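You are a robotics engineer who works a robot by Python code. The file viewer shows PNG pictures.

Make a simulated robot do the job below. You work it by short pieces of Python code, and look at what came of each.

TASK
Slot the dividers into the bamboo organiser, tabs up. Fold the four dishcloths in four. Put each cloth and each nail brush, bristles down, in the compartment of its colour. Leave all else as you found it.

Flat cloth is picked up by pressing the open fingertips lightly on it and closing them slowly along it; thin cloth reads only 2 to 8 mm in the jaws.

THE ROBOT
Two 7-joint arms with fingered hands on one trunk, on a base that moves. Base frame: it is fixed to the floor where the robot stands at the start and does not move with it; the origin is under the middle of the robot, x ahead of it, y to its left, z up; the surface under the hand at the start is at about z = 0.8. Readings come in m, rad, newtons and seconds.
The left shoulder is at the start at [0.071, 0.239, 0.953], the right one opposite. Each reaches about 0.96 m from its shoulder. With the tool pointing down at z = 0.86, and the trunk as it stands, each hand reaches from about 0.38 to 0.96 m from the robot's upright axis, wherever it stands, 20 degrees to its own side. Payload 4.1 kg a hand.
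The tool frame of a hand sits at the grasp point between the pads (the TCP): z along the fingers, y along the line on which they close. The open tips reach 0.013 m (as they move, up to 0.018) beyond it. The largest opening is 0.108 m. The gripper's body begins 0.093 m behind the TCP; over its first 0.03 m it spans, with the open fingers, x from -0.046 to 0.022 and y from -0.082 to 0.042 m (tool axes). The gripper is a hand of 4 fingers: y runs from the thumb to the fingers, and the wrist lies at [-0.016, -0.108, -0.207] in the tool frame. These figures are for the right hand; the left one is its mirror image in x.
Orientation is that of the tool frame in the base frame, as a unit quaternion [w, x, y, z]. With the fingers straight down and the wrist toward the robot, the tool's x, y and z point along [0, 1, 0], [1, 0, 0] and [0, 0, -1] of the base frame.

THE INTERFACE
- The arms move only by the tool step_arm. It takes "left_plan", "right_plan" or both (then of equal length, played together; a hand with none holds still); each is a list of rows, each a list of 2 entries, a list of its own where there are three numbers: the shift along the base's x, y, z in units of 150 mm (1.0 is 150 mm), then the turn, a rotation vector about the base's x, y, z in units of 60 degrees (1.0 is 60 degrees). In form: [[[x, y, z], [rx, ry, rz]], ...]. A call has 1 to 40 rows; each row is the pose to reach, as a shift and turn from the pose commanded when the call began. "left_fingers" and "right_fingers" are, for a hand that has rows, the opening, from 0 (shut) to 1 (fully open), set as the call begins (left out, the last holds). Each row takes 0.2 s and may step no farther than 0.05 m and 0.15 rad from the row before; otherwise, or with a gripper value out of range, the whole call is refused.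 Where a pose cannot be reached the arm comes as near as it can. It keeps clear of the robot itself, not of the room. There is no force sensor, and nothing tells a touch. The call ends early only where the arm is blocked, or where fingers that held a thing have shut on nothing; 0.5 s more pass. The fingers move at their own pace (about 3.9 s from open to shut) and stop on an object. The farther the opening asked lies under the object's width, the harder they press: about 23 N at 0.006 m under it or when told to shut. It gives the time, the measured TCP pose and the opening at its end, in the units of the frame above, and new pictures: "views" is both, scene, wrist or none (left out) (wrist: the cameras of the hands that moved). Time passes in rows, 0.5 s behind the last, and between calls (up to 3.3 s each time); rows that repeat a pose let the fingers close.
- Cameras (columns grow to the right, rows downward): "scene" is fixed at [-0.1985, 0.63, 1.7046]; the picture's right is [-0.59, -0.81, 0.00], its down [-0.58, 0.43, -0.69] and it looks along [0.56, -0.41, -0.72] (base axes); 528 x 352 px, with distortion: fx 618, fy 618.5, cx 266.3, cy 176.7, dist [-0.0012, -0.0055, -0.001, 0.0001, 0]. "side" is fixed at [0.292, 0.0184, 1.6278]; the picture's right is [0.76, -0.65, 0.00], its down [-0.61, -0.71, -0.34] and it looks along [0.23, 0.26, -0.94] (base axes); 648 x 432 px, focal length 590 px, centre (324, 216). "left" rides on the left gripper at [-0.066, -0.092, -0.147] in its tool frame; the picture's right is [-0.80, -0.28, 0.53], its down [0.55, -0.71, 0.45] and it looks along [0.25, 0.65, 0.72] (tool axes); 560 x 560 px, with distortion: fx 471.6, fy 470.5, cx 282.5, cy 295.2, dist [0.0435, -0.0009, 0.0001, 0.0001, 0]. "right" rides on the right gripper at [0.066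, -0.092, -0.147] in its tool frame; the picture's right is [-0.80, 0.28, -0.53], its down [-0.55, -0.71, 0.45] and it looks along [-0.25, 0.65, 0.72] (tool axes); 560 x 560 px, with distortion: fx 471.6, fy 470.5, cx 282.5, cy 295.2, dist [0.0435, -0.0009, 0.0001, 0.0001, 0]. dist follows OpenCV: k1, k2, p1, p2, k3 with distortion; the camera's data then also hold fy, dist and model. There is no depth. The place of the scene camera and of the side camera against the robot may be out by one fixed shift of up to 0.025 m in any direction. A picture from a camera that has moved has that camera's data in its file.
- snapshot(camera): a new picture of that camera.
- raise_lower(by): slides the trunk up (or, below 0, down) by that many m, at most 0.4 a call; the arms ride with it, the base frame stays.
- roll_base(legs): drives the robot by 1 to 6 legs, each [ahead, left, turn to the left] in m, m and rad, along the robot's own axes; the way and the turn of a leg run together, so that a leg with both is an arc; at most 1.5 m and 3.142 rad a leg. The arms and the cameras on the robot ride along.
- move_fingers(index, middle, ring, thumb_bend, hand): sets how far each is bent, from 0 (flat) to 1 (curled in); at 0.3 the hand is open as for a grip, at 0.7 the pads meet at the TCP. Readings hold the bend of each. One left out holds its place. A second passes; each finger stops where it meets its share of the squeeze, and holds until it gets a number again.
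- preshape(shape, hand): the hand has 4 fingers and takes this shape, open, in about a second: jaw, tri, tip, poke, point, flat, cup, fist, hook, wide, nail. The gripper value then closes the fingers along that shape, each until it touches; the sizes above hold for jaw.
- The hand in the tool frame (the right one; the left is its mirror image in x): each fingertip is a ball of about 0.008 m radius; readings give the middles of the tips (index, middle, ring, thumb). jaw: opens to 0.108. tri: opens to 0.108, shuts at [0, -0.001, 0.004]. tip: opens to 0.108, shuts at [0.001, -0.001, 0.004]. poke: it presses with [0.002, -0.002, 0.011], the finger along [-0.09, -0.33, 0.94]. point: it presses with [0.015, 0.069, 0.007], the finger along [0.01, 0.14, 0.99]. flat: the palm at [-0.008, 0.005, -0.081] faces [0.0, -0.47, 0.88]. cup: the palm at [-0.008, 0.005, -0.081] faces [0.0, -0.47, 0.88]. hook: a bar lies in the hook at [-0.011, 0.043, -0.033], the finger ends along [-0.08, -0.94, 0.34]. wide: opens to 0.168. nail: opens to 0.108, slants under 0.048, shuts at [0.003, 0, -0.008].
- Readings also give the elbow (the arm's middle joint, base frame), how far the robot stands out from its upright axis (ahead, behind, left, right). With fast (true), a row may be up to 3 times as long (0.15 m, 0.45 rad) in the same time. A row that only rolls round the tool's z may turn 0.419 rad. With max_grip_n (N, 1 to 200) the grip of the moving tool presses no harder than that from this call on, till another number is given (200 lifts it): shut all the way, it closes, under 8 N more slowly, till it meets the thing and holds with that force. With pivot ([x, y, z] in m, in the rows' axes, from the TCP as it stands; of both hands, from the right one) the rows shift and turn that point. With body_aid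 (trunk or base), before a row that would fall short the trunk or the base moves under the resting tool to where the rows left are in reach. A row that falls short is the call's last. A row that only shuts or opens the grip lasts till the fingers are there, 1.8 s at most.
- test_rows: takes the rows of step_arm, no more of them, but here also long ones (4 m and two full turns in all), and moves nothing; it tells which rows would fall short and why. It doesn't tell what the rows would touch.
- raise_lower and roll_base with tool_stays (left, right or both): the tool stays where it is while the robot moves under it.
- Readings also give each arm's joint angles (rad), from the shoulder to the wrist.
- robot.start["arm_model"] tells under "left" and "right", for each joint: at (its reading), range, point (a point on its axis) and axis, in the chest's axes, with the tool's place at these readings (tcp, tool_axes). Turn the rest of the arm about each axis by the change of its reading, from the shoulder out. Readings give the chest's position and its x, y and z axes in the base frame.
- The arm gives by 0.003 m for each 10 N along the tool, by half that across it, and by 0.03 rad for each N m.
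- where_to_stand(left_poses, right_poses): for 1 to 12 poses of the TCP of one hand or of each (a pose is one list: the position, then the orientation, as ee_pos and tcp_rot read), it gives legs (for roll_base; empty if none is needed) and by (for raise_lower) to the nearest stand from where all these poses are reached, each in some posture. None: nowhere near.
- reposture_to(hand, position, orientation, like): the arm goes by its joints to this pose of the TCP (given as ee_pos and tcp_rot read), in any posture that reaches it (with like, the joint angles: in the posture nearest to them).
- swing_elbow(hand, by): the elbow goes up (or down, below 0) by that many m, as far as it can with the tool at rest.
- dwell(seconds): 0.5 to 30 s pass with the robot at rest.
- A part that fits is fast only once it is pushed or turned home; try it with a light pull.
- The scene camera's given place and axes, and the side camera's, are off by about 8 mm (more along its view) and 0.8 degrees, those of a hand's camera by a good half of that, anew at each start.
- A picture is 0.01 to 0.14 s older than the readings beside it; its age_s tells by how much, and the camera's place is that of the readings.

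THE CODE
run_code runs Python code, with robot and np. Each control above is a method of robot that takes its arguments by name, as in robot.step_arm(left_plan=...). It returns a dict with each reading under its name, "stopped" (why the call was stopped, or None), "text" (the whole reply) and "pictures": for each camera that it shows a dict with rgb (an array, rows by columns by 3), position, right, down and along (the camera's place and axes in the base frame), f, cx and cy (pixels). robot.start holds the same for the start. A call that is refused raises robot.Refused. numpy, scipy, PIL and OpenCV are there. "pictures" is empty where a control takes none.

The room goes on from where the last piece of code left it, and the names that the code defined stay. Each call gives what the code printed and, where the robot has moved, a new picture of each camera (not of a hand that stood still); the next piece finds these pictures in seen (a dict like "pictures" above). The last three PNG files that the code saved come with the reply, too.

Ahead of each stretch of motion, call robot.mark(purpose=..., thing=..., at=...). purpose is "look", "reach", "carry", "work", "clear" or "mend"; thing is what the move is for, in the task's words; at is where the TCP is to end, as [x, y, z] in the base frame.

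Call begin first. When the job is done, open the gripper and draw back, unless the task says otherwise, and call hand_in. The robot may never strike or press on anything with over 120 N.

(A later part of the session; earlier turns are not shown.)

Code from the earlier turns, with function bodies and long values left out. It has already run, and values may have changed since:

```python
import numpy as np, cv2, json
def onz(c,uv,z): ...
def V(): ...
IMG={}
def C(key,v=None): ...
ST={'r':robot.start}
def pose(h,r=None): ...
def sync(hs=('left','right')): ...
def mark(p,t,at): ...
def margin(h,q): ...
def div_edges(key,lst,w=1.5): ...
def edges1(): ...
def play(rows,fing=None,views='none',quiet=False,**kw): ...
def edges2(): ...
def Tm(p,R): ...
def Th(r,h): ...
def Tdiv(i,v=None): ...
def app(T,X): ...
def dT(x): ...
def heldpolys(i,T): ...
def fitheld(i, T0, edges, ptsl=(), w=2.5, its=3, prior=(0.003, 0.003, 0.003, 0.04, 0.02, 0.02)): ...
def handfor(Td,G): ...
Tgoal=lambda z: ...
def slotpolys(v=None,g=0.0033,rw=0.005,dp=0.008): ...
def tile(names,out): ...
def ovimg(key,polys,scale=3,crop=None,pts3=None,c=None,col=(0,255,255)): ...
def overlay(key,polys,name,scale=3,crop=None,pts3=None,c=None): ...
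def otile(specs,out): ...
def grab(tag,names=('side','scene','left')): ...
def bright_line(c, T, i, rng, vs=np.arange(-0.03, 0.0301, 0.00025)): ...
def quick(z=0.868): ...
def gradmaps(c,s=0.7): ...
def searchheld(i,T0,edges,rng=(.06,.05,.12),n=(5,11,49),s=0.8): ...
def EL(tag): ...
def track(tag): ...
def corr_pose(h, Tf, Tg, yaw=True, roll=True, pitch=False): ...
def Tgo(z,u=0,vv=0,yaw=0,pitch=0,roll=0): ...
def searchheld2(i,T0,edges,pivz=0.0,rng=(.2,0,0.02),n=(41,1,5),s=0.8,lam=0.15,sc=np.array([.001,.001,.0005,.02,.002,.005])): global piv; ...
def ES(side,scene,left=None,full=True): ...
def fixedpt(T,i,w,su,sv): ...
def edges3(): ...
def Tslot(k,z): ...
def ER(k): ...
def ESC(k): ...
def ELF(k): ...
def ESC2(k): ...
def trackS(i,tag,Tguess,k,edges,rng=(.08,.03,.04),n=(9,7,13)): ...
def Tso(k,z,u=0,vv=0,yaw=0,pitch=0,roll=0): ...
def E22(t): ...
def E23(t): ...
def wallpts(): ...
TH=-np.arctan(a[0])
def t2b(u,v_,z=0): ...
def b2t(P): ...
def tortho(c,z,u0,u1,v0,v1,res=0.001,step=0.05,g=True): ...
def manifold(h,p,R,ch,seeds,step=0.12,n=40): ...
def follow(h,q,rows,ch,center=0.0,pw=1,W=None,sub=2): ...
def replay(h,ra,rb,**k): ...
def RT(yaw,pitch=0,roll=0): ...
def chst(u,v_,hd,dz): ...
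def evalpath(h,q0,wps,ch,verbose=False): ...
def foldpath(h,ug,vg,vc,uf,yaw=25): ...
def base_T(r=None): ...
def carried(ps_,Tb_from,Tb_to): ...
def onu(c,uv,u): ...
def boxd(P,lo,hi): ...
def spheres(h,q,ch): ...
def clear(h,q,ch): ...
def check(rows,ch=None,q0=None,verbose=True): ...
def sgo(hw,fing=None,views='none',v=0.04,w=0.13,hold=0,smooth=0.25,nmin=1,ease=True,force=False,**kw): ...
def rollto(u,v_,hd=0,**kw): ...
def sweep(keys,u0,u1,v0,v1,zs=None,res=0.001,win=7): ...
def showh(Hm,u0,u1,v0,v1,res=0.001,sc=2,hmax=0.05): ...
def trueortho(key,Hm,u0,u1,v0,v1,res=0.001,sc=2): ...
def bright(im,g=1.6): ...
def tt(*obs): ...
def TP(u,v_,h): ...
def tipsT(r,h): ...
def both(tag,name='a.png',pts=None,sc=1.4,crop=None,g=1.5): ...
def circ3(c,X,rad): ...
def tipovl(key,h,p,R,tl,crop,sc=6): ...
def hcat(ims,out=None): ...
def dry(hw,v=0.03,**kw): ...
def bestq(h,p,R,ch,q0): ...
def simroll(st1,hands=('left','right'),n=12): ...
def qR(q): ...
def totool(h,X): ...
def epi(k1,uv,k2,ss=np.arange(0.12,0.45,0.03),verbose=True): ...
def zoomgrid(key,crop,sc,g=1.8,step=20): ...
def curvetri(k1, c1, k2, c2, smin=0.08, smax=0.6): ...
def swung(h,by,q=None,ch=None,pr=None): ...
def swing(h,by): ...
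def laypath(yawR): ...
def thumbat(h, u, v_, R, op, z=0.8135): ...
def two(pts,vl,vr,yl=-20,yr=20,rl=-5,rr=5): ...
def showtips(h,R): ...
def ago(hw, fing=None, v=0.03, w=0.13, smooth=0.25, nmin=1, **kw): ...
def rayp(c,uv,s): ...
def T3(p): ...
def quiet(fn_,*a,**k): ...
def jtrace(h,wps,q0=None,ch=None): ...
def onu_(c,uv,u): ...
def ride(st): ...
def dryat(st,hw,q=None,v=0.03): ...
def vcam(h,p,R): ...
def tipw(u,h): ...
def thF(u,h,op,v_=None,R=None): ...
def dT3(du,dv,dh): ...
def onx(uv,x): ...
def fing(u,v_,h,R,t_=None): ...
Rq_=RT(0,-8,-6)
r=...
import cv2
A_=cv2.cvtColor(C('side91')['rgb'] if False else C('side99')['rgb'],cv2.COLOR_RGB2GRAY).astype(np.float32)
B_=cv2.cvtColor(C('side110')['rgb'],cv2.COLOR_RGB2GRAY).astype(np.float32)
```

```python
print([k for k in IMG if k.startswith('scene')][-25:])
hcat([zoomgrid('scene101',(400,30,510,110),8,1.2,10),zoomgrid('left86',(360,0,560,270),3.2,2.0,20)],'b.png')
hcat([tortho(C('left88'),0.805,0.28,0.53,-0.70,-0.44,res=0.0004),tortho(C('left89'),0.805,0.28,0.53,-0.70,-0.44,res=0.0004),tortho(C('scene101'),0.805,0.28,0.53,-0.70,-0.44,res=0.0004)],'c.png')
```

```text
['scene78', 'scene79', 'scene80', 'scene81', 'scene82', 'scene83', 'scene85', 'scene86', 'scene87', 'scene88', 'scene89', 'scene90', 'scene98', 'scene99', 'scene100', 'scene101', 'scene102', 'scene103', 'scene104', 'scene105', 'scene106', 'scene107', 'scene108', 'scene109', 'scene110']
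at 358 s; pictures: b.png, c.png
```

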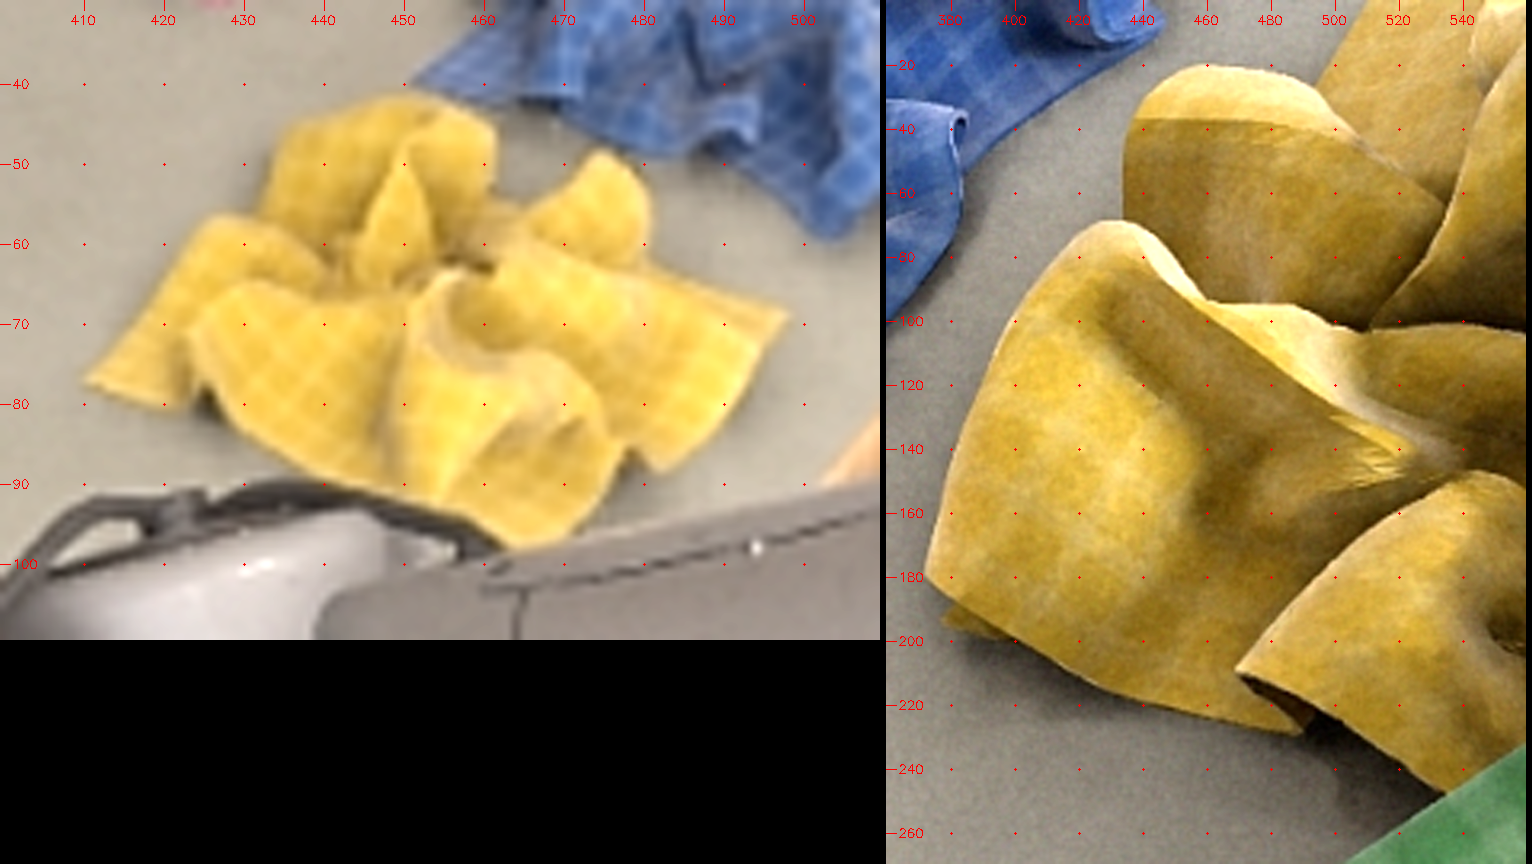

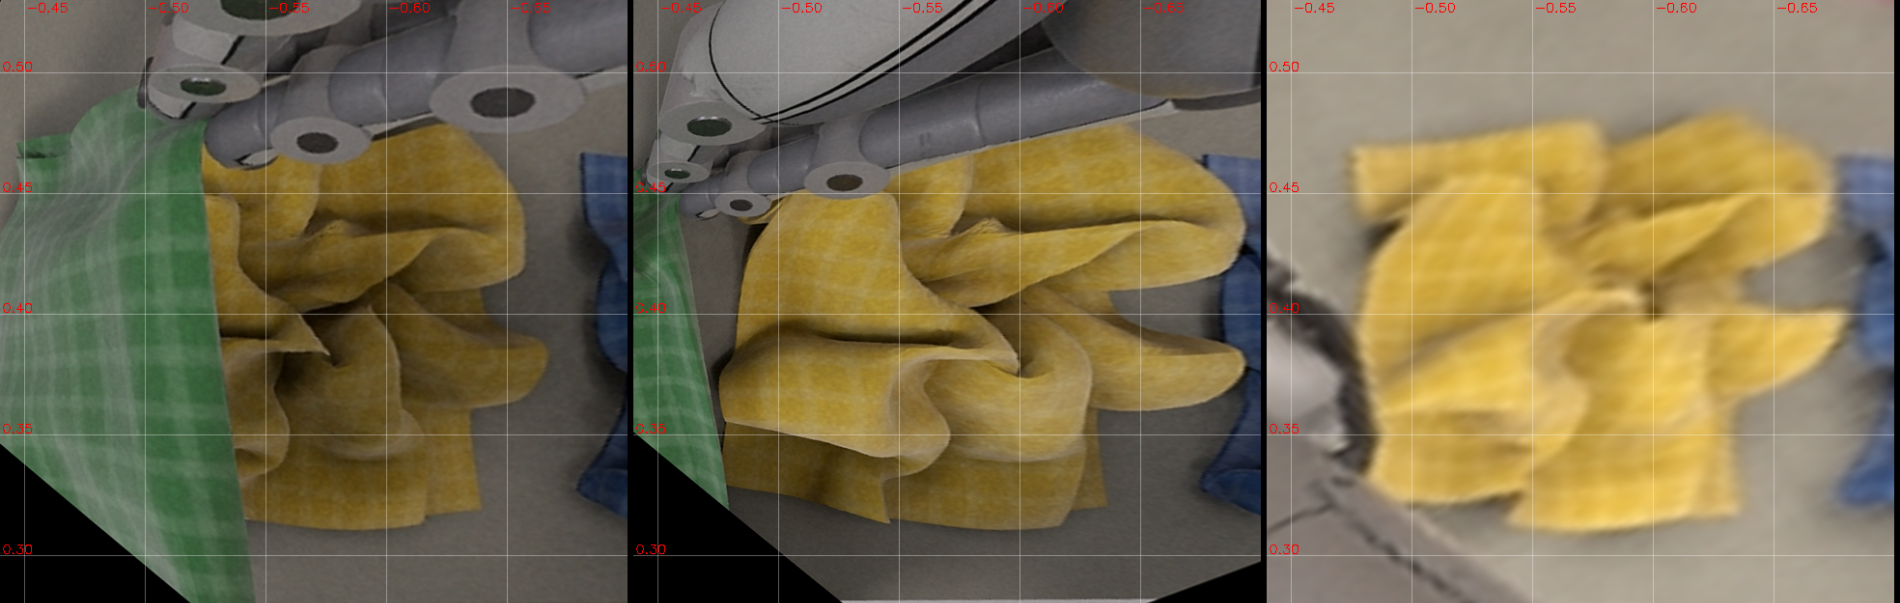

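```python
print([k for k in IMG if k.startswith('left')][-70:])
hcat([zoomgrid('right83',(20,490,320,560),3,1.6,20),zoomgrid('right89',(370,470,560,560),4,1.8,20)],'a.png')
hcat([zoomgrid('right90',(380,400,560,560),4,1.5,20),zoomgrid('left99',(290,20,410,120),8,1.5,10)],'b.png')
```

```text
['left41', 'left42', 'left43', 'left44', 'left45', 'left46', 'left47', 'left48', 'left49', 'left50', 'left51', 'left52', 'left53', 'left54', 'left55', 'left56', 'left57', 'left58', 'left59', 'left60', 'left61', 'left62', 'left63', 'left64', 'left65', 'left66', 'left67', 'left68', 'left69', 'left70', 'left71', 'left72', 'left73', 'left74', 'left75', 'left76', 'left77', 'left78', 'left79', 'left80', 'left81', 'left82', 'left83', 'left84', 'left85', 'left86', 'left87', 'left88', 'left89', 'left90', 'left91', 'left92', 'left93', 'left94', 'left95', 'left96', 'left97', 'left98', 'left99', 'left100', 'left101', 'left102', 'left103', 'left104', 'left105', 'left106', 'left107', 'left108', 'left109', 'left110']
at 358 s; pictures: a.png, b.png
```

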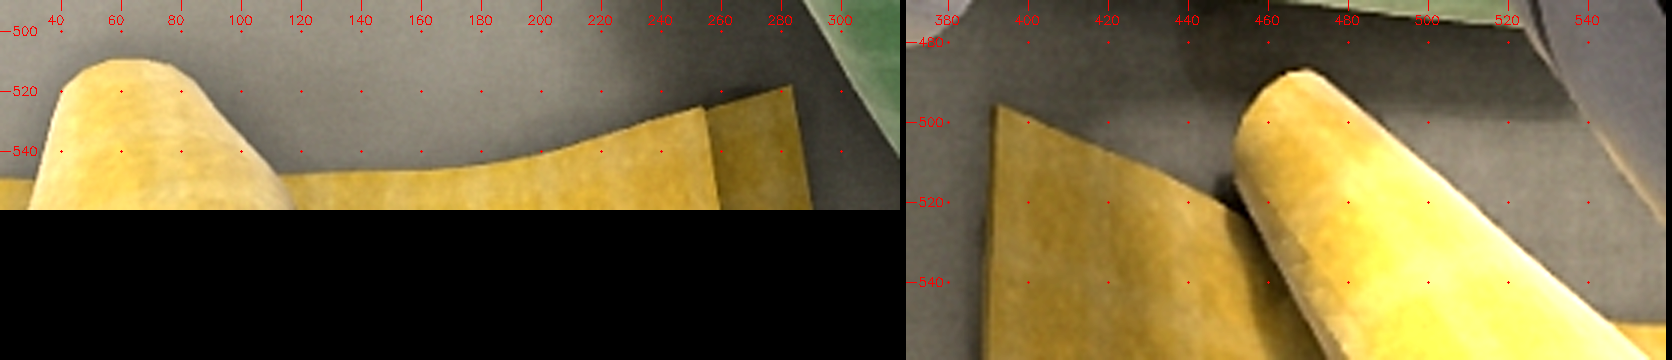

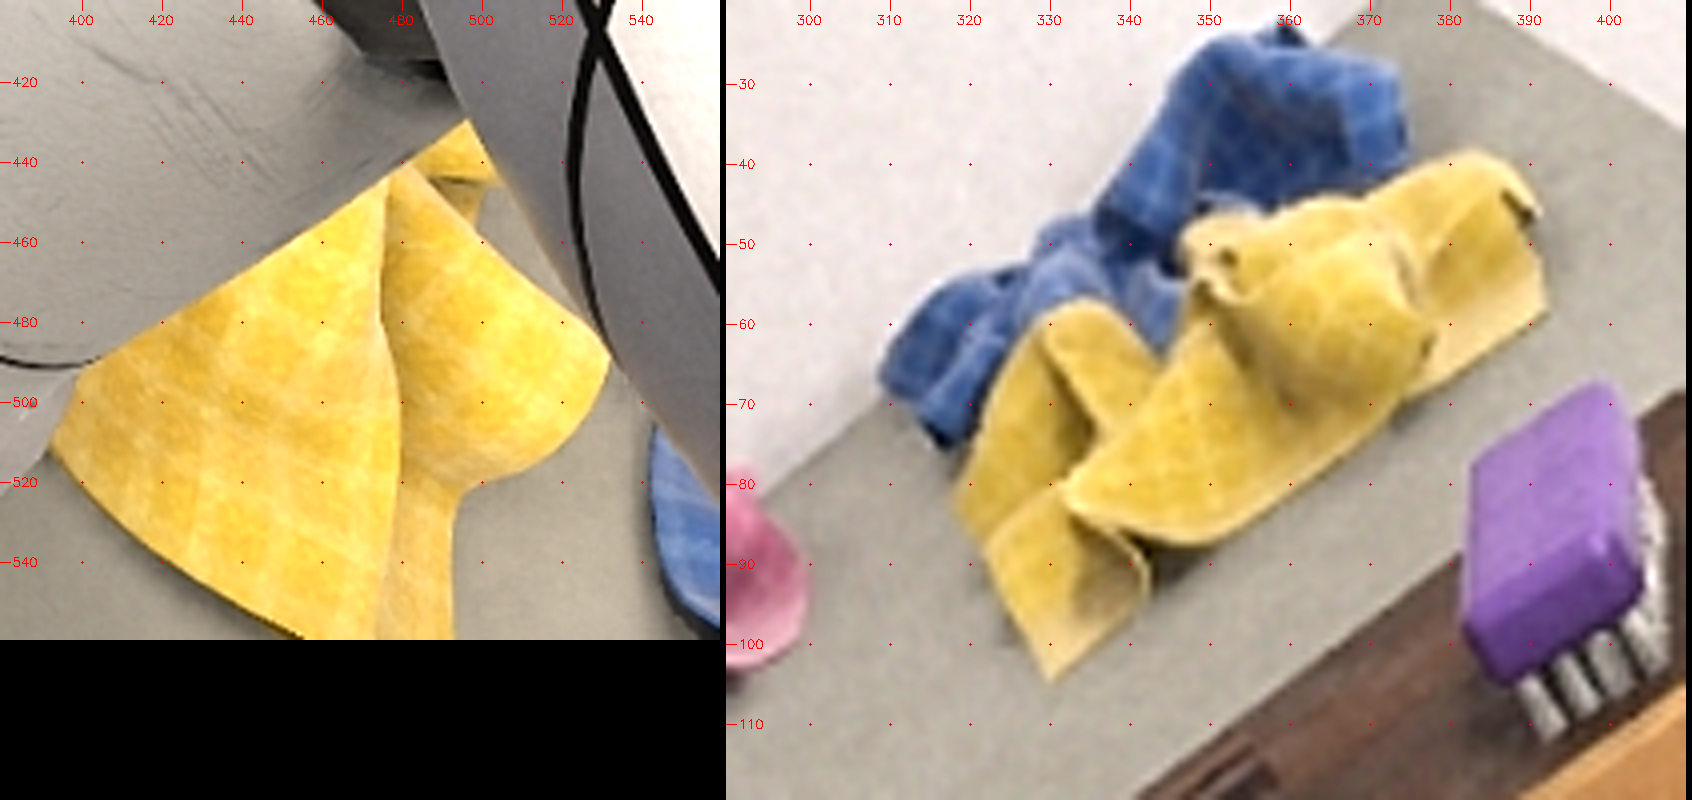

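```python
print('NL',T3(np.ravel(onz(C('right89'),(392,496),0.801))), tt(('right89',(392,496)),('left99',(392,58))))
print('NR',tt(('left88',(410,190)),('left89',(366,53))), T3(np.ravel(onz(C('left88'),(410,190),0.801))))
print('near pleat tip',tt(('left88',(432,201)),('left89',(394,55))))
print('near pleat L',tt(('left89',(466,104)),('left99',(388,44))))
print('left pleat',tt(('left89',(478,238)),('right89',(455,497))))
def chain(steps,q=None,verbose=True):
    "steps: list of (stand, hw); arms ride between stands"
    q={h:np.array(ST['r'][h+'_joint angles']) for h in ('left','right')} if q is None else dict(q)
    allok=True; out=[]
    for st,hw in steps:
        (ok,qe),s=quiet(dryat,st,hw,q)
        q.update(qe); allok&=ok; out.append(str(st)+' '+s.strip().replace('\n','\n     '))
    if verbose: print('\n'.join(out))
    return allok,q
def pickup(vl=-0.492,vr=-0.628,yl=-30,yr=0,pit=72):
    L=[(TP(0.20,vl+0.08,0.10),RT(yl,45,0)),(TP(0.22,vl+0.05,0.0),RT(yl,pit,0)),(TP(0.33,vl,-0.02),RT(yl,pit,0)),(TP(0.26,vl,-0.005),RT(yl,pit,0))]
    R_=[(TP(0.18,vr+0.02,0.10),RT(yr,45,0)),(TP(0.22,vr,0.0),RT(yr,pit,0)),(TP(0.32,vr,-0.02),RT(yr,pit,0)),(TP(0.26,vr,-0.005),RT(yr,pit,0))]
    return {'left':L,'right':R_}
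for st in [(-0.30,-0.33,-25,0.3),(-0.30,-0.28,-30,0.3),(-0.25,-0.25,-40,0.3),(-0.20,-0.2,-50,0.3)]:
    chain([(st,pickup())])
```

```text
[ 0.3288 -0.4779  0.0008] [array([-1.4, -0.4]), array([-0.3, -0. ])]
NL [ 0.329 -0.478  0.002] [ 0.3288 -0.4779  0.0008]
[ 0.3187 -0.6414  0.0025] [array([-0.2,  0.1]), array([ 0.3, -0.1])]
NR [ 0.3187 -0.6414  0.0025] [ 0.318 -0.642  0.002]
[ 0.3145 -0.6114  0.009 ] [array([ 0.4, -0.1]), array([-0.5,  0.2])]
near pleat tip [ 0.3145 -0.6114  0.009 ]
[ 0.3169 -0.5405  0.0107] [array([-0.9,  1.4]), array([ 0.2, -0.4])]
near pleat L [ 0.3169 -0.5405  0.0107]
[ 0.3578 -0.4746  0.0121] [array([-1.6, -0.5]), array([-1. , -1.1])]
left pleat [ 0.3578 -0.4746  0.0121]
(-0.3, -0.33, -25, 0.3) left err 0.0148 jm 0.0 {'table': -0.012, 'rack': 0.074} qend [-0.17 -0.4  -0.01  1.33 -0.47  0.71  0.04] elb [-0.22 -0.27  0.9 ]
     right err 0.0 jm 0.1 {'side': -0.063, 'table': 0.013} qend [ 0.54  0.47 -1.3   1.04 -1.86 -1.07  2.79] elb [-0.2  -0.78  0.96]
     arm-arm 0.041 NOT OK
(-0.3, -0.28, -30, 0.3) left err 0.0 jm 0.33 {'table': -0.011, 'rack': 0.074} qend [ 0.08  0.24 -0.65  1.22 -2.2  -0.94  2.49] elb [-0.03 -0.07  0.88]
     right err 0.0035 jm 0.0 {'side': -0.015, 'table': 0.013} qend [ 0.6   0.44 -1.29  0.93 -1.96 -1.03  2.95] elb [-0.21 -0.73  0.97]
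     arm-arm 0.041 NOT OK
(-0.25, -0.25, -40, 0.3) left err 0.0 jm 0.25 {'table': -0.011, 'org': 0.066, 'rack': 0.074} qend [-0.04  0.24 -0.64  1.31 -2.12 -1.05  2.35] elb [ 0.01 -0.06  0.88]
     right err 0.0 jm 0.14 {'side': 0.017, 'table': 0.013} qend [ 0.18 -0.23 -0.03  0.93 -0.81  0.9   0.55] elb [-0.22 -0.47  0.89]
     arm-arm 0.041 NOT OK
(-0.2, -0.2, -50, 0.3) left err 0.0 jm 0.22 {'table': -0.012, 'org': 0.007, 'rack': 0.074} qend [-0.02  0.27 -0.78  1.31 -1.92 -1.29  2.19] elb [ 0.1  -0.06  0.88]
     right err 0.0 jm 0.22 {'side': 0.07, 'table': 0.013} qend [ 0.25 -0.11 -0.31  0.87 -0.59  0.89  0.54] elb [-0.21 -0.46  0.89]
     arm-arm 0.041 NOT OK
at 358 s; pictures: none, as the robot has not moved
```

```python
def relT(st,ahead,left,h):
    a=np.radians(st[2]); return TP(st[0]+ahead*np.cos(a)-left*np.sin(a),st[1]+ahead*np.sin(a)+left*np.cos(a),h)
def pair(uc,vc,h,ang,sep=0.21,toe=12,pit=0,rl=12):
    "both hands about a midpoint; ang = yaw of the cloth's normal"
    a=np.radians(ang); e=np.array([-np.sin(a),np.cos(a)])*sep/2
    return (TP(uc+e[0],vc+e[1],h),RT(ang-toe,pit,-rl)),(TP(uc-e[0],vc-e[1],h),RT(ang+toe,pit,rl))
def seq(prs): return {'left':[p[0] for p in prs],'right':[p[1] for p in prs]}
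def plan(st):
    vl,vr=-0.41,-0.60
    pick={'left':[(TP(0.36,-0.50,0.10),RT(-30,35,0)),(TP(0.385,-0.51,0.035),RT(-30,35,0)),(TP(0.31,vl-0.01,0.035),RT(-18,35,0)),(TP(0.24,vl,0.02),RT(-15,55,0)),(TP(0.265,vl,0.0),RT(-15,65,0))],
          'right':[(TP(0.35,-0.63,0.10),RT(-5,35,0)),(TP(0.378,-0.632,0.035),RT(-5,35,0)),(TP(0.31,vr,0.035),RT(-3,35,0)),(TP(0.24,vr,0.02),RT(0,55,0)),(TP(0.265,vr,0.0),RT(0,65,0))]}
    lift=seq([pair(0.29,-0.505,0.12,-5,0.2,10,40,5),pair(0.33,-0.52,0.24,-30,0.21,10,15,10),pair(0.36,-0.54,0.29,-62),pair(0.368,-0.56,0.27,-90)])
    fold=seq([pair(0.368,-0.50,0.23,-90),pair(0.368,-0.41,0.14,-90),pair(0.368,-0.37,0.11,-90),pair(0.368,-0.44,0.09,-90,pit=-10),pair(0.368,-0.49,0.025,-90,pit=-15),pair(0.368,-0.49,0.09,-90)])
    F={'right':[(TP(0.21,-0.46,0.09),RT(-45,25,0)),(TP(0.22,-0.44,0.02),RT(-10,60,0)),(TP(0.265,-0.44,0.0),RT(-5,68,0)),(TP(0.30,-0.44,0.16),RT(-10,45,0)),(TP(0.36,-0.44,0.33),RT(-25,20,0))],
       'left':[(TP(0.42,-0.38,0.14),RT(-95,5,0)),(TP(0.33,-0.30,0.12),RT(-85,10,0)),(TP(0.30,-0.29,0.10),RT(-85,12,0)),(TP(0.34,-0.25,0.15),RT(-90,12,0)),(TP(0.38,-0.22,0.17),RT(-95,12,0))]}
    neutral={'left':[(relT(st,0.52,0.14,0.20),RT(st[2]-10,20,0))],'right':[(relT(st,0.52,-0.10,0.20),RT(st[2]+15,20,0))]}
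    return [(st,neutral),(st,pick),(st,lift),(st,fold),(st,F)]
for st in [(-0.22,-0.22,-42,0.3),(-0.17,-0.17,-50,0.3),(-0.12,-0.15,-55,0.3)]:
    chain(plan(st)); print()
```

```text
(-0.22, -0.22, -42, 0.3) left err 0.0 jm 0.01 {'org': 0.099} qend [ 0.6   0.89 -1.07  2.5  -0.01 -1.51  1.31] elb [ 0.33 -0.04  1.06]
     right err 0.0 jm 0.03 {'side': 0.007} qend [ 0.75  0.91 -1.23  2.48  0.01 -1.46  1.39] elb [-0.31 -0.8   1.09]
     arm-arm 0.114 NOT OK
(-0.22, -0.22, -42, 0.3) left err 0.0 jm 0.03 {'table': 0.05, 'org': 0.014, 'rack': 0.052} qend [ 0.21  0.46 -1.3   1.47 -1.35 -1.76  2.02] elb [ 0.16 -0.05  0.91]
     right err 0.0 jm 0.06 {'side': 0.009, 'table': 0.056} qend [ 0.1  -0.17 -0.16  1.12 -0.91  0.71  0.72] elb [-0.23 -0.43  0.88]
     arm-arm 0.014 NOT OK
(-0.22, -0.22, -42, 0.3) left err 0.0 jm 0.11 {'shelf': 0.033, 'table': 0.053, 'org': 0.021, 'rack': 0.081} qend [ 1.16  0.8  -0.72  1.25  1.72 -1.37 -0.4 ] elb [ 0.38 -0.18  1.21]
     right err 0.0 jm 0.27 {'side': -0.005, 'table': 0.059} qend [ 1.93  0.47 -1.79  2.02  1.22 -1.43  2.7 ] elb [-0.04 -0.69  1.42]
     arm-arm 0.053 NOT OK
(-0.22, -0.22, -42, 0.3) left err 0.0 jm 0.65 {'shelf': 0.05, 'table': 0.08} qend [ 0.86  0.82 -0.74  1.31  1.66 -1.18 -0.58] elb [ 0.36 -0.11  1.12]
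     right err 0.0 jm 0.01 {'table': 0.085} qend [ 1.55  0.19 -1.85  1.85  0.9  -1.57  2.85] elb [ 0.02 -0.66  1.24]
     arm-arm 0.108 OK
(-0.22, -0.22, -42, 0.3) right err 0.0144 jm 0.0 {'table': 0.065} qend [ 1.85  0.3  -1.64  1.89  0.69 -1.35  1.95] elb [ 0.01 -0.65  1.37]
     left err 0.0 jm 0.1 {} qend [-0.1   1.8  -0.29  2.2   2.26 -0.39 -0.91] elb [0.26 0.18 1.33]
     arm-arm 0.127 NOT OK

(-0.17, -0.17, -50, 0.3) left err 0.0 jm 0.01 {'shelf': 0.088, 'org': 0.099} qend [ 0.6   0.89 -1.07  2.5  -0.01 -1.51  1.31] elb [ 0.4  -0.06  1.06]
     right err 0.0 jm 0.03 {'side': 0.074} qend [ 0.75  0.91 -1.23  2.48  0.01 -1.46  1.39] elb [-0.34 -0.73  1.09]
     arm-arm 0.114 OK
(-0.17, -0.17, -50, 0.3) left err 0.0 jm 0.03 {'table': 0.035, 'org': -0.027, 'rack': 0.024} qend [ 0.2   0.38 -1.31  1.44 -1.34 -1.91  1.97] elb [ 0.2  -0.06  0.9 ]
     right err 0.0 jm 0.06 {'side': 0.076, 'table': 0.056} qend [ 0.17  0.01 -0.44  1.11 -0.61  0.67  0.67] elb [-0.24 -0.44  0.88]
     arm-arm 0.013 NOT OK
(-0.17, -0.17, -50, 0.3) left err 0.0 jm 0.04 {'shelf': 0.033, 'table': 0.036, 'org': -0.024, 'rack': 0.07} qend [ 0.96  0.82 -0.45  1.48  1.51 -1.46 -0.19] elb [ 0.43 -0.17  1.15]
     right err 0.0 jm 0.35 {'side': 0.044, 'table': 0.059} qend [ 1.98  0.48 -1.85  2.06  1.16 -1.32  2.65] elb [-0.06 -0.65  1.43]
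     arm-arm 0.053 NOT OK
(-0.17, -0.17, -50, 0.3) left err 0.0 jm 0.56 {'shelf': 0.05, 'table': 0.08} qend [ 0.63  0.83 -0.48  1.54  1.44 -1.24 -0.38] elb [ 0.4  -0.09  1.07]
     right err 0.0 jm 0.01 {'table': 0.085} qend [ 1.56  0.21 -1.89  1.92  0.82 -1.51  2.8 ] elb [-0.   -0.64  1.24]
     arm-arm 0.108 OK
(-0.17, -0.17, -50, 0.3) right err 0.0116 jm 0.0 {'table': 0.065} qend [ 1.92  0.33 -1.71  1.98  0.66 -1.23  1.99] elb [-0.01 -0.63  1.4 ]
     left err 0.0224 jm 0.0 {'org': 0.076, 'rack': 0.091} qend [-0.68  1.44  0.31  2.43  1.53 -0.55 -0.31] elb [0.29 0.24 1.23]
     arm-arm 0.127 NOT OK

(-0.12, -0.15, -55, 0.3) left err 0.0 jm 0.01 {'shelf': 0.074} qend [ 0.6   0.89 -1.07  2.5  -0.01 -1.51  1.31] elb [ 0.45 -0.09  1.06]
     right err 0.0 jm 0.03 {} qend [ 0.75  0.91 -1.23  2.48  0.01 -1.46  1.39] elb [-0.34 -0.69  1.09]
     arm-arm 0.114 OK
(-0.12, -0.15, -55, 0.3) left err 0.0007 jm 0.0 {'table': 0.014, 'org': -0.054, 'rack': 0.005} qend [ 0.14  0.31 -1.28  1.42 -1.39 -1.98  1.92] elb [ 0.23 -0.07  0.89]
     right err 0.0 jm 0.06 {'table': 0.056} qend [ 0.19  0.11 -0.58  1.15 -0.48  0.67  0.66] elb [-0.24 -0.44  0.88]
     arm-arm 0.014 NOT OK
(-0.12, -0.15, -55, 0.3) left err 0.0139 jm 0.0 {'shelf': 0.033, 'table': 0.014, 'org': -0.053, 'rack': 0.029} qend [ 0.8   0.71 -0.19  1.68  1.32 -1.63 -0.06] elb [ 0.45 -0.19  1.09]
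     right err 0.0 jm 0.36 {'side': 0.068, 'table': 0.059} qend [ 1.94  0.51 -1.82  2.15  1.09 -1.34  2.62] elb [-0.06 -0.65  1.42]
     arm-arm 0.053 NOT OK
(-0.12, -0.15, -55, 0.3) left err 0.0 jm 0.38 {'shelf': 0.05, 'table': 0.08, 'org': 0.051, 'rack': 0.083} qend [ 0.45  0.72 -0.24  1.73  1.25 -1.39 -0.26] elb [ 0.42 -0.09  1.01]
     right err 0.0 jm 0.01 {'table': 0.085} qend [ 1.52  0.24 -1.88  2.01  0.74 -1.55  2.77] elb [-0.01 -0.64  1.23]
     arm-arm 0.108 OK
(-0.12, -0.15, -55, 0.3) right err 0.01 jm 0.0 {'table': 0.065} qend [ 1.93  0.36 -1.72  2.08  0.61 -1.21  2.01] elb [-0.01 -0.62  1.41]
     left err 0.0903 jm 0.0 {'table': 0.086, 'org': 0.007, 'rack': 0.04} qend [-0.85  1.3   0.37  2.51  1.23 -0.57 -0.09] elb [0.33 0.26 1.21]
     arm-arm 0.127 NOT OK
at 358 s; pictures: none, as the robot has not moved
```

```python
def relpose(st_from,st_to,pr):
    "pose given at stand st_from -> same pose relative to st_to"
    (p0,R0_),(p1,R1_)=chst(*st_from),chst(*st_to)
    return (p1+R1_@R0_.T@(pr[0]-p0),R1_@R0_.T@pr[1])
def foldplan(phi,v0,u0=0.247,sep=0.21):
    ang=-90+phi; a=np.radians(ang); fw=np.array([np.cos(a),np.sin(a)]); e=np.array([-np.sin(a),np.cos(a)])
    c=np.array([u0,v0])+e*0.12   # centre of the finished strip
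    def P(s,h,pit=0): 
        m=c+fw*s; return pair(m[0],m[1],h,ang,sep,pit=pit)
    return P
def plan2(S1,S2,phi,v0,S1b=None):
    vl,vr=-0.40,-0.585
    S1b=S1b or S1
    neutral={'left':[(TP(0.33,-0.42,0.18),RT(-30,25,0))],'right':[(TP(0.30,-0.60,0.16),RT(-8,25,0))]}
    pick={'left':[(TP(0.38,-0.51,0.09),RT(-32,35,0)),(TP(0.385,-0.512,0.035),RT(-32,35,0)),(TP(0.31,vl-0.015,0.035),RT(-25,35,0)),(TP(0.24,vl,0.02),RT(-22,55,0)),(TP(0.265,vl,0.0),RT(-22,65,0))],
          'right':[(TP(0.37,-0.63,0.09),RT(-5,35,0)),(TP(0.378,-0.632,0.035),RT(-5,35,0)),(TP(0.31,vr,0.035),RT(-5,35,0)),(TP(0.24,vr,0.02),RT(-5,55,0)),(TP(0.265,vr,0.0),RT(-5,65,0))]}
    P=foldplan(phi,v0)
    st0=[relpose(S2,S1,x) for x in P(0.09,0.29)]
    lift=seq([pair(0.28,-0.49,0.12,-12,0.2,10,40,5),pair(0.30,-0.46,0.22,-28,0.21,10,18,10),st0])
    fold=seq([P(0.11,0.262),P(0.07,0.23),P(-0.02,0.14),P(-0.08,0.11),P(-0.01,0.09,-8),P(0.05,0.025,-12),P(0.05,0.10)])
    yF=phi*0.5
    F={'right':[(TP(0.17,v0-0.02,0.07),RT(-15,35,0)),(TP(0.22,v0,0.02),RT(yF,60,0)),(TP(0.265,v0,0.0),RT(yF,68,0)),(TP(0.30,v0+0.01,0.16),RT(0,45,0)),(TP(0.36,v0+0.03,0.33),RT(-15,15,0))],
       'left':[(TP(0.33,-0.28,0.12),RT(-70,5,0)),(TP(0.31,-0.31,0.10),RT(-80,10,0)),(TP(0.30,-0.33,0.10),RT(-85,12,0)),(TP(0.33,-0.27,0.15),RT(-90,12,0)),(TP(0.36,-0.22,0.17),RT(-95,12,0))]}
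    return [(S1,neutral),(S1,pick),(S1,lift),(S2,fold),(S1b,F)]
for S1,S2,phi,v0 in [((-0.30,-0.27,-28,0.3),(-0.12,-0.12,-55,0.3),20,-0.495),((-0.30,-0.27,-28,0.3),(-0.08,-0.05,-62,0.3),10,-0.46)]:
    chain(plan2(S1,S2,phi,v0)); print()
```

```text
(-0.3, -0.27, -28, 0.3) left err 0.0 jm 0.34 {} qend [ 0.57  0.78 -0.93  2.17 -0.08 -1.35  1.25] elb [0.17 0.01 1.03]
     right err 0.0 jm 0.39 {'side': 0.004} qend [ 0.89  0.64 -1.21  1.87  0.02 -1.04  1.31] elb [-0.15 -0.8   1.08]
     arm-arm 0.056 NOT OK
(-0.3, -0.27, -28, 0.3) left err 0.0 jm 0.37 {'table': 0.046, 'org': 0.093, 'rack': 0.048} qend [ 0.18  0.5  -1.07  1.42 -1.58 -1.22  2.19] elb [0.03 0.01 0.91]
     right err 0.0 jm 0.32 {'side': 0.006, 'table': 0.057} qend [ 0.4   0.4  -0.97  1.15 -2.02 -0.74  2.68] elb [-0.25 -0.69  0.93]
     arm-arm 0.014 NOT OK
(-0.3, -0.27, -28, 0.3) left err 0.0 jm 0.26 {'shelf': 0.083, 'table': 0.049, 'rack': 0.073} qend [ 1.02  1.26 -0.86  1.89  1.5  -1.    0.44] elb [0.23 0.08 1.25]
     right err 0.0 jm 0.21 {'side': 0.005, 'table': 0.062} qend [ 1.15  0.37 -0.94  1.98  0.62 -1.8   1.57] elb [-0.04 -0.72  1.13]
     arm-arm 0.056 NOT OK
(-0.12, -0.12, -55, 0.3) left err 0.0 jm 0.3 {'shelf': 0.033, 'table': 0.084, 'rack': 0.099} qend [ 0.7   1.19 -0.97  1.9   1.18 -0.71  0.46] elb [ 0.49 -0.01  1.16]
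     right err 0.0 jm 0.2 {'table': 0.084} qend [ 0.94  0.37 -1.29  1.91  0.32 -1.53  1.74] elb [-0.13 -0.62  1.05]
     arm-arm 0.112 OK
(-0.3, -0.27, -28, 0.3) right err 0.0 jm 0.3 {'side': 0.02, 'table': 0.061} qend [ 1.48  0.4  -1.28  1.76  0.62 -1.44  1.47] elb [ 0.   -0.71  1.25]
     left err 0.0 jm 0.36 {'rack': 0.096} qend [ 0.71  1.48 -0.88  1.9   2.18 -0.73 -0.94] elb [0.17 0.17 1.25]
     arm-arm 0.132 OK

(-0.3, -0.27, -28, 0.3) left err 0.0 jm 0.34 {} qend [ 0.57  0.78 -0.93  2.17 -0.08 -1.35  1.25] elb [0.17 0.01 1.03]
     right err 0.0 jm 0.39 {'side': 0.004} qend [ 0.89  0.64 -1.21  1.87  0.02 -1.04  1.31] elb [-0.15 -0.8   1.08]
     arm-arm 0.056 NOT OK
(-0.3, -0.27, -28, 0.3) left err 0.0 jm 0.37 {'table': 0.046, 'org': 0.093, 'rack': 0.048} qend [ 0.18  0.5  -1.07  1.42 -1.58 -1.22  2.19] elb [0.03 0.01 0.91]
     right err 0.0 jm 0.32 {'side': 0.006, 'table': 0.057} qend [ 0.4   0.4  -0.97  1.15 -2.02 -0.74  2.68] elb [-0.25 -0.69  0.93]
     arm-arm 0.014 NOT OK
(-0.3, -0.27, -28, 0.3) left err 0.0 jm 0.26 {'shelf': 0.071, 'table': 0.049, 'rack': 0.073} qend [ 1.05  1.25 -0.88  1.84  1.57 -1.    0.34] elb [0.23 0.07 1.25]
     right err 0.0 jm 0.18 {'side': 0.001, 'table': 0.061} qend [ 1.17  0.35 -0.97  1.97  0.61 -1.83  1.64] elb [-0.03 -0.72  1.14]
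     arm-arm 0.056 NOT OK
(-0.08, -0.05, -62, 0.3) left err 0.0 jm 0.35 {'shelf': 0.033, 'table': 0.084} qend [ 0.74  1.18 -0.99  1.85  1.29 -0.71  0.33] elb [ 0.54 -0.03  1.17]
     right err 0.0 jm 0.16 {'table': 0.086} qend [ 0.97  0.35 -1.33  1.9   0.34 -1.56  1.83] elb [-0.14 -0.54  1.06]
     arm-arm 0.112 OK
(-0.3, -0.27, -28, 0.3) right err 0.0 jm 0.43 {'side': 0.046, 'table': 0.063} qend [ 1.54  0.35 -1.32  1.74  0.64 -1.45  1.54] elb [ 0.01 -0.69  1.27]
     left err 0.0 jm 0.36 {'rack': 0.096} qend [ 0.71  1.48 -0.87  1.9   2.17 -0.73 -0.94] elb [0.17 0.17 1.25]
     arm-arm 0.13 OK
at 358 s; pictures: none, as the robot has not moved
```

```python
def standnow():
    x,y,hd=ST['r']['robot x, y, heading']; b=b2t(np.array([x,y,0]))
    return (float(b[0]),float(b[1]),float(np.degrees(hd-TH)),float(ST['r']['chest position'][2]-0.953))
S1=(-0.28,-0.22,-33,0.3); S0=standnow(); print(S0)
for h in ('right','left'):
    r=robot.preshape(shape='tip',hand=h); ST['r']=r; print(r[h+'_fingertips'],r[h+'_bend'],r[h+'_width'])
tgt={'left':(TP(0.34,-0.44,0.17),RT(-38,30,0)),'right':(TP(0.32,-0.61,0.15),RT(-8,30,0))}
S0=S0[:3]+(0.3,)
rl={h:relpose(S1,S0,tgt[h]) for h in tgt}
print({h:T3(rl[h][0]) for h in rl})
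hw={h:[rl[h]] for h in rl}
ok,q=dry(hw)
```

```text
(-0.1251751640883705, 0.149497118017203, 0.7703989628192044, 0.3003000000000001)
[[0.0006, 0.0608, 0.0029], [-0.01, -0.0053, -0.0484], [-0.0274, -0.0062, -0.0604], [-0.0065, -0.0576, 0.0024]] [0.3, 0.91, 0.95, 0.3] 0.1049
[[-0.0006, 0.0576, 0.0034], [0.0101, -0.0053, -0.0475], [0.0266, -0.007, -0.0598], [0.0068, -0.0597, 0.0023]] [0.31, 0.91, 0.95, 0.31] 0.1034
{'left': array([0.513, 0.311, 0.17 ]), 'right': array([0.59 , 0.159, 0.15 ])}
left err 0.0 jm 0.4 {} qend [ 0.45  0.69 -0.83  2.12 -0.21 -1.2   1.14] elb [0.13 0.6  0.99]
right err 0.0 jm 0.41 {} qend [ 0.86  0.6  -1.2   1.73 -0.09 -0.83  1.31] elb [ 0.26 -0.24  1.06]
arm-arm 0.071 OK
at 360 s; pictures: scene, right, left, side
```

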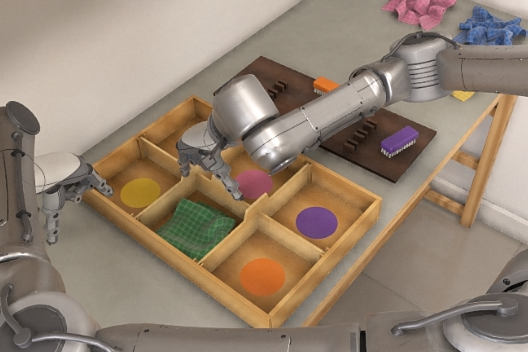

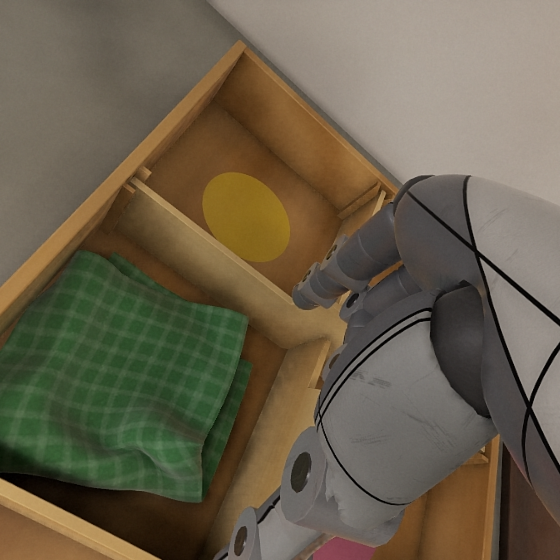

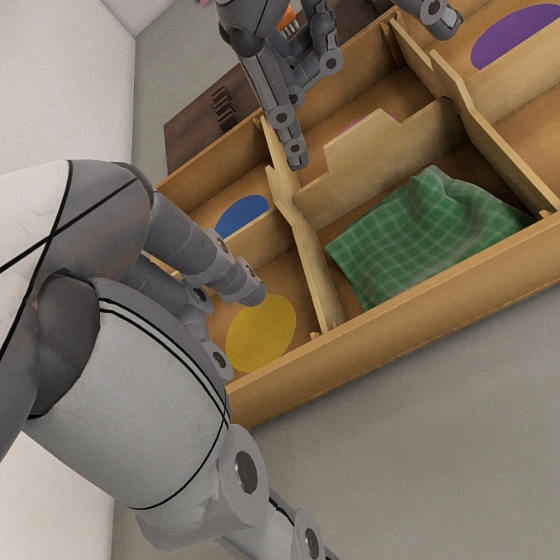

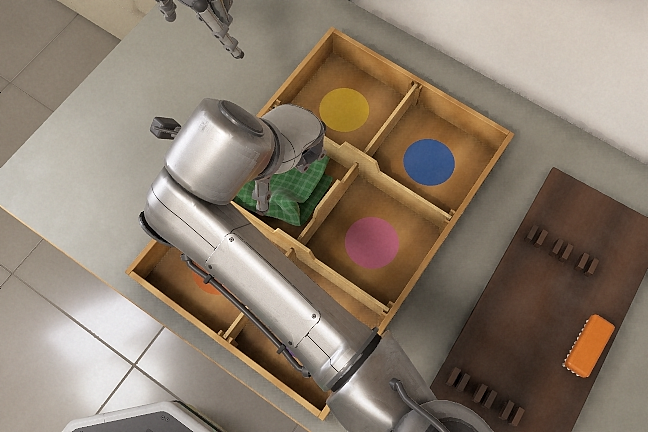

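```python
mark('reach','yellow dishcloth',TP(0.34,-0.56,0.03))
sgo(hw,fing={'left':0.7,'right':0.7},v=0.035)
rollto(*S1[:3]); sync()
print(standnow(),T3(pose('left')[0]),T3(pose('right')[0]))
print(ST['r']['left_fingertips'],ST['r']['right_fingertips'])
grab('111',['left','right','scene'])
hcat([C('left111')['rgb'],C('right111')['rgb']],'a.png')
```

```text
left err 0.0 jm 0.4 {} qend [ 0.45  0.69 -0.83  2.12 -0.21 -1.2   1.14] elb [0.13 0.6  0.99]
right err 0.0 jm 0.41 {} qend [ 0.86  0.6  -1.2   1.73 -0.09 -0.83  1.31] elb [ 0.26 -0.24  1.06]
arm-arm 0.071 OK
left pos [0.417  0.4298 0.9693] err mm [-0.2 -0.9  0.3] rot err [-0.003 -0.001  0.001] w 0.0776 bend [0.42, 0.93, 0.95, 0.42] q [0.44, 0.67, -0.806, 2.124, -0.209, -1.204, 1.114] elbow [-0.031, 0.608, 0.983]
right pos [0.5314 0.3022 0.9487] err mm [ 0.3 -0.7 -0.3] rot err [-0.002  0.    -0.002] w 0.0768 bend [0.42, 0.93, 0.95, 0.4] q [0.859, 0.606, -1.187, 1.737, -0.086, -0.833, 1.299] elbow [0.307, -0.167, 1.061]
t 362.9 stopped None
base [-0.2817 -0.2142  0.    ] -34.06543498113486 None [0.76, 0.29, 0.53, 0.46] L [ 0.3375 -0.4378  0.9696] R [ 0.3156 -0.6079  0.9492]
(-0.28168146877250194, -0.21415104517645017, -34.06543498113486, 0.29999999999999993) [ 0.337 -0.438  0.171] [ 0.316 -0.608  0.15 ]
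[[0.0003, 0.0448, 0.0056], [0.0096, -0.0039, -0.0508], [0.0268, -0.0072, -0.0581], [0.005, -0.045, 0.0026]] [[0.0003, 0.0448, 0.0041], [-0.0106, -0.0044, -0.0515], [-0.0274, -0.0062, -0.0604], [-0.0049, -0.0459, 0.0024]]
at 366 s; pictures: scene, right, left, side, a.png
```

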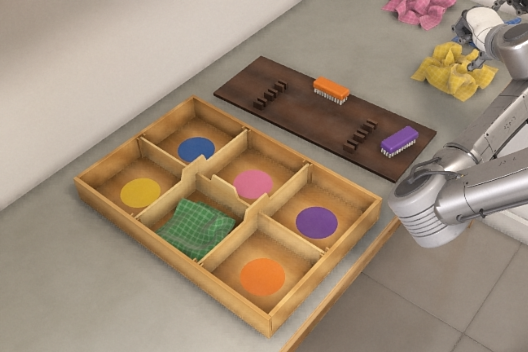

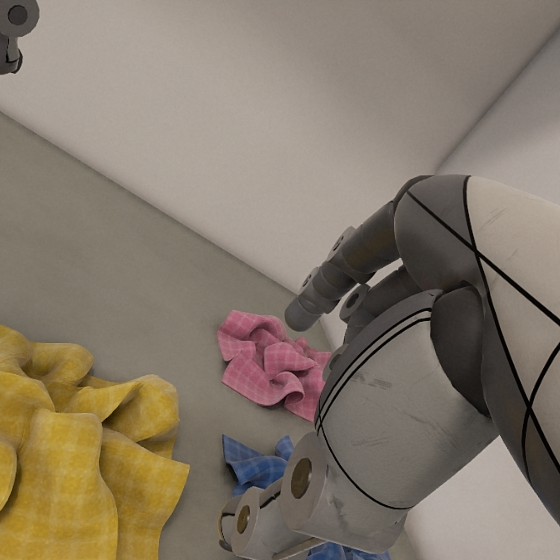

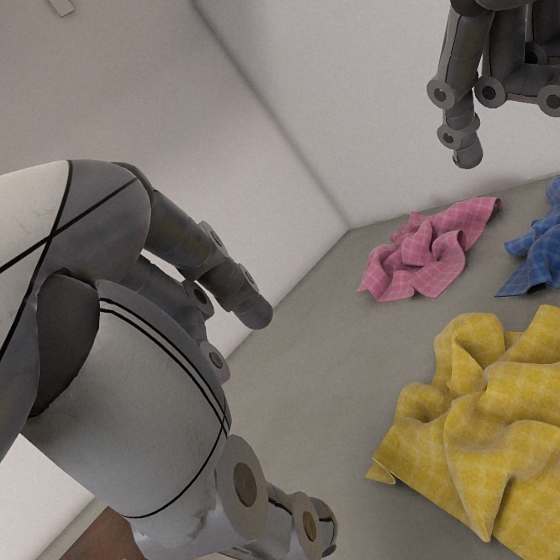

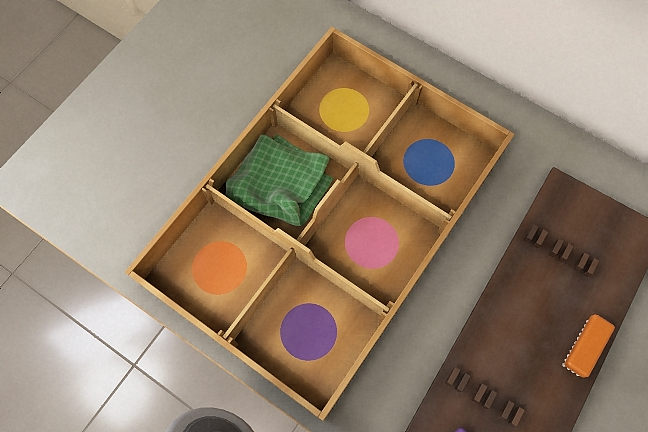

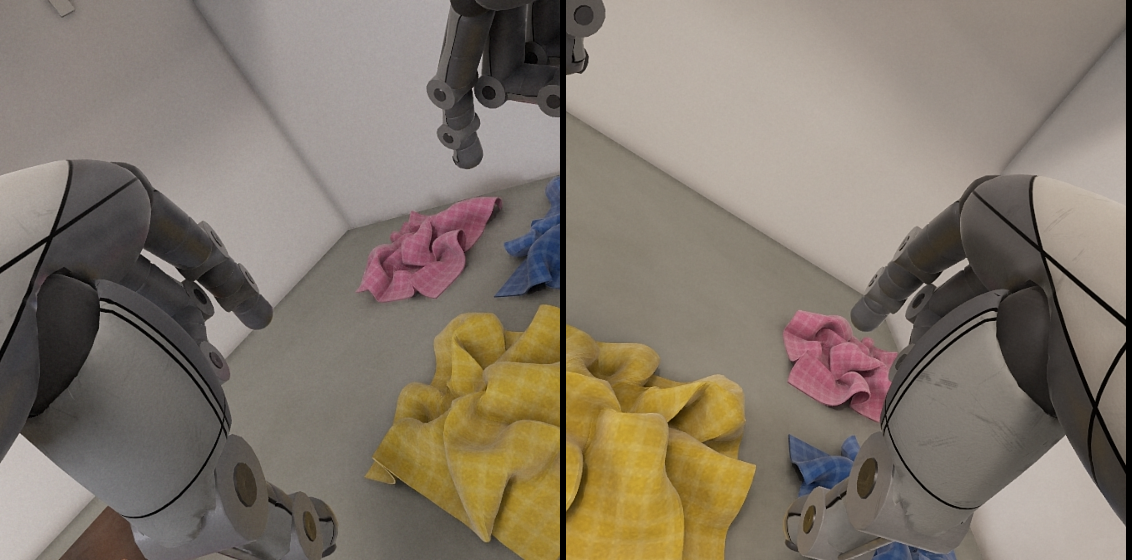

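```python
def dig(h,u,v_,hh,R,k=3,t_=None):
    "pose putting the centre of fingertip k (3 thumb, 0 index) at (u,v,hh)"
    t_=np.array(ST['r'][h+'_fingertips'][k]) if t_ is None else np.array(t_)
    return (TP(u,v_,hh)-R@t_,R)
RL=RT(-38,30,0); RR=RT(-8,30,0)
down={'left':[dig('left',0.333,-0.488,0.05,RL),dig('left',0.338,-0.490,0.016,RL),dig('left',0.347,-0.492,0.0135,RL),dig('left',0.348,-0.492,0.009,RL)],
      'right':[dig('right',0.328,-0.63,0.05,RR),dig('right',0.333,-0.63,0.016,RR),dig('right',0.340,-0.6295,0.0135,RR),dig('right',0.341,-0.6295,0.009,RR)]}
RL2=RT(-32,32,0); RR2=RT(-6,32,0)
slide={'left':[dig('left',0.31,-0.45,0.009,RT(-35,31,0)),dig('left',0.276,-0.415,0.009,RL2),dig('left',0.271,-0.412,0.008,RL2),dig('left',0.268,-0.411,0.006,RL2)],
       'right':[dig('right',0.31,-0.615,0.009,RT(-7,31,0)),dig('right',0.276,-0.598,0.009,RR2),dig('right',0.271,-0.597,0.008,RR2),dig('right',0.268,-0.597,0.006,RR2)]}
ok,_=dry({h:down[h]+slide[h] for h in down})
if ok:
    sgo(down,v=0.02,smooth=0.1)
    print(tipsT(ST['r'],'left')[3],tipsT(ST['r'],'right')[3])
    grab('112',['left','right','scene'])
    hcat([C('left112')['rgb'],C('right112')['rgb']],'a.png')
```

```text
left err 0.0 jm 0.42 {'table': 0.07, 'org': 0.068, 'rack': 0.057} qend [ 0.21  0.48 -0.87  1.83 -0.67 -1.03  1.33] elb [0.08 0.01 0.92]
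right err 0.0 jm 0.78 {'side': 0.058, 'table': 0.071} qend [ 0.63  0.47 -1.12  1.46 -0.42 -0.55  1.36] elb [-0.21 -0.69  0.98]
arm-arm 0.019 OK
left err 0.0 jm 0.41 {'table': 0.073, 'org': 0.068, 'rack': 0.063} qend [ 0.46  0.44 -0.87  1.54 -0.45 -0.85  1.28] elb [ 0.15 -0.06  0.95]
right err 0.0 jm 0.76 {'side': 0.057, 'table': 0.073} qend [ 0.79  0.35 -1.12  1.15 -0.31 -0.44  1.35] elb [-0.15 -0.67  1.01]
arm-arm 0.015 OK
left pos [ 0.4921 -0.4072  0.8357] err mm [-1.6  0.4  2.9] rot err [ 0.002  0.009 -0.001] w 0.0776 bend [0.42, 0.93, 0.95, 0.41] q [0.466, 0.442, -0.869, 1.562, -0.431, -0.867, 1.265] elbow [0.157, -0.019, 0.947]
right pos [ 0.5254 -0.5133  0.8362] err mm [-1.4  0.2  3.2] rot err [-0.003  0.009 -0.001] w 0.076 bend [0.42, 0.93, 0.95, 0.41] q [0.794, 0.367, -1.127, 1.183, -0.269, -0.468, 1.33] elbow [0.029, -0.691, 1.011]
t 368.3 stopped None
[ 0.3463 -0.4899  0.8106] [ 0.3395 -0.6289  0.8115]
at 368 s; pictures: scene, right, left, side, a.png
```

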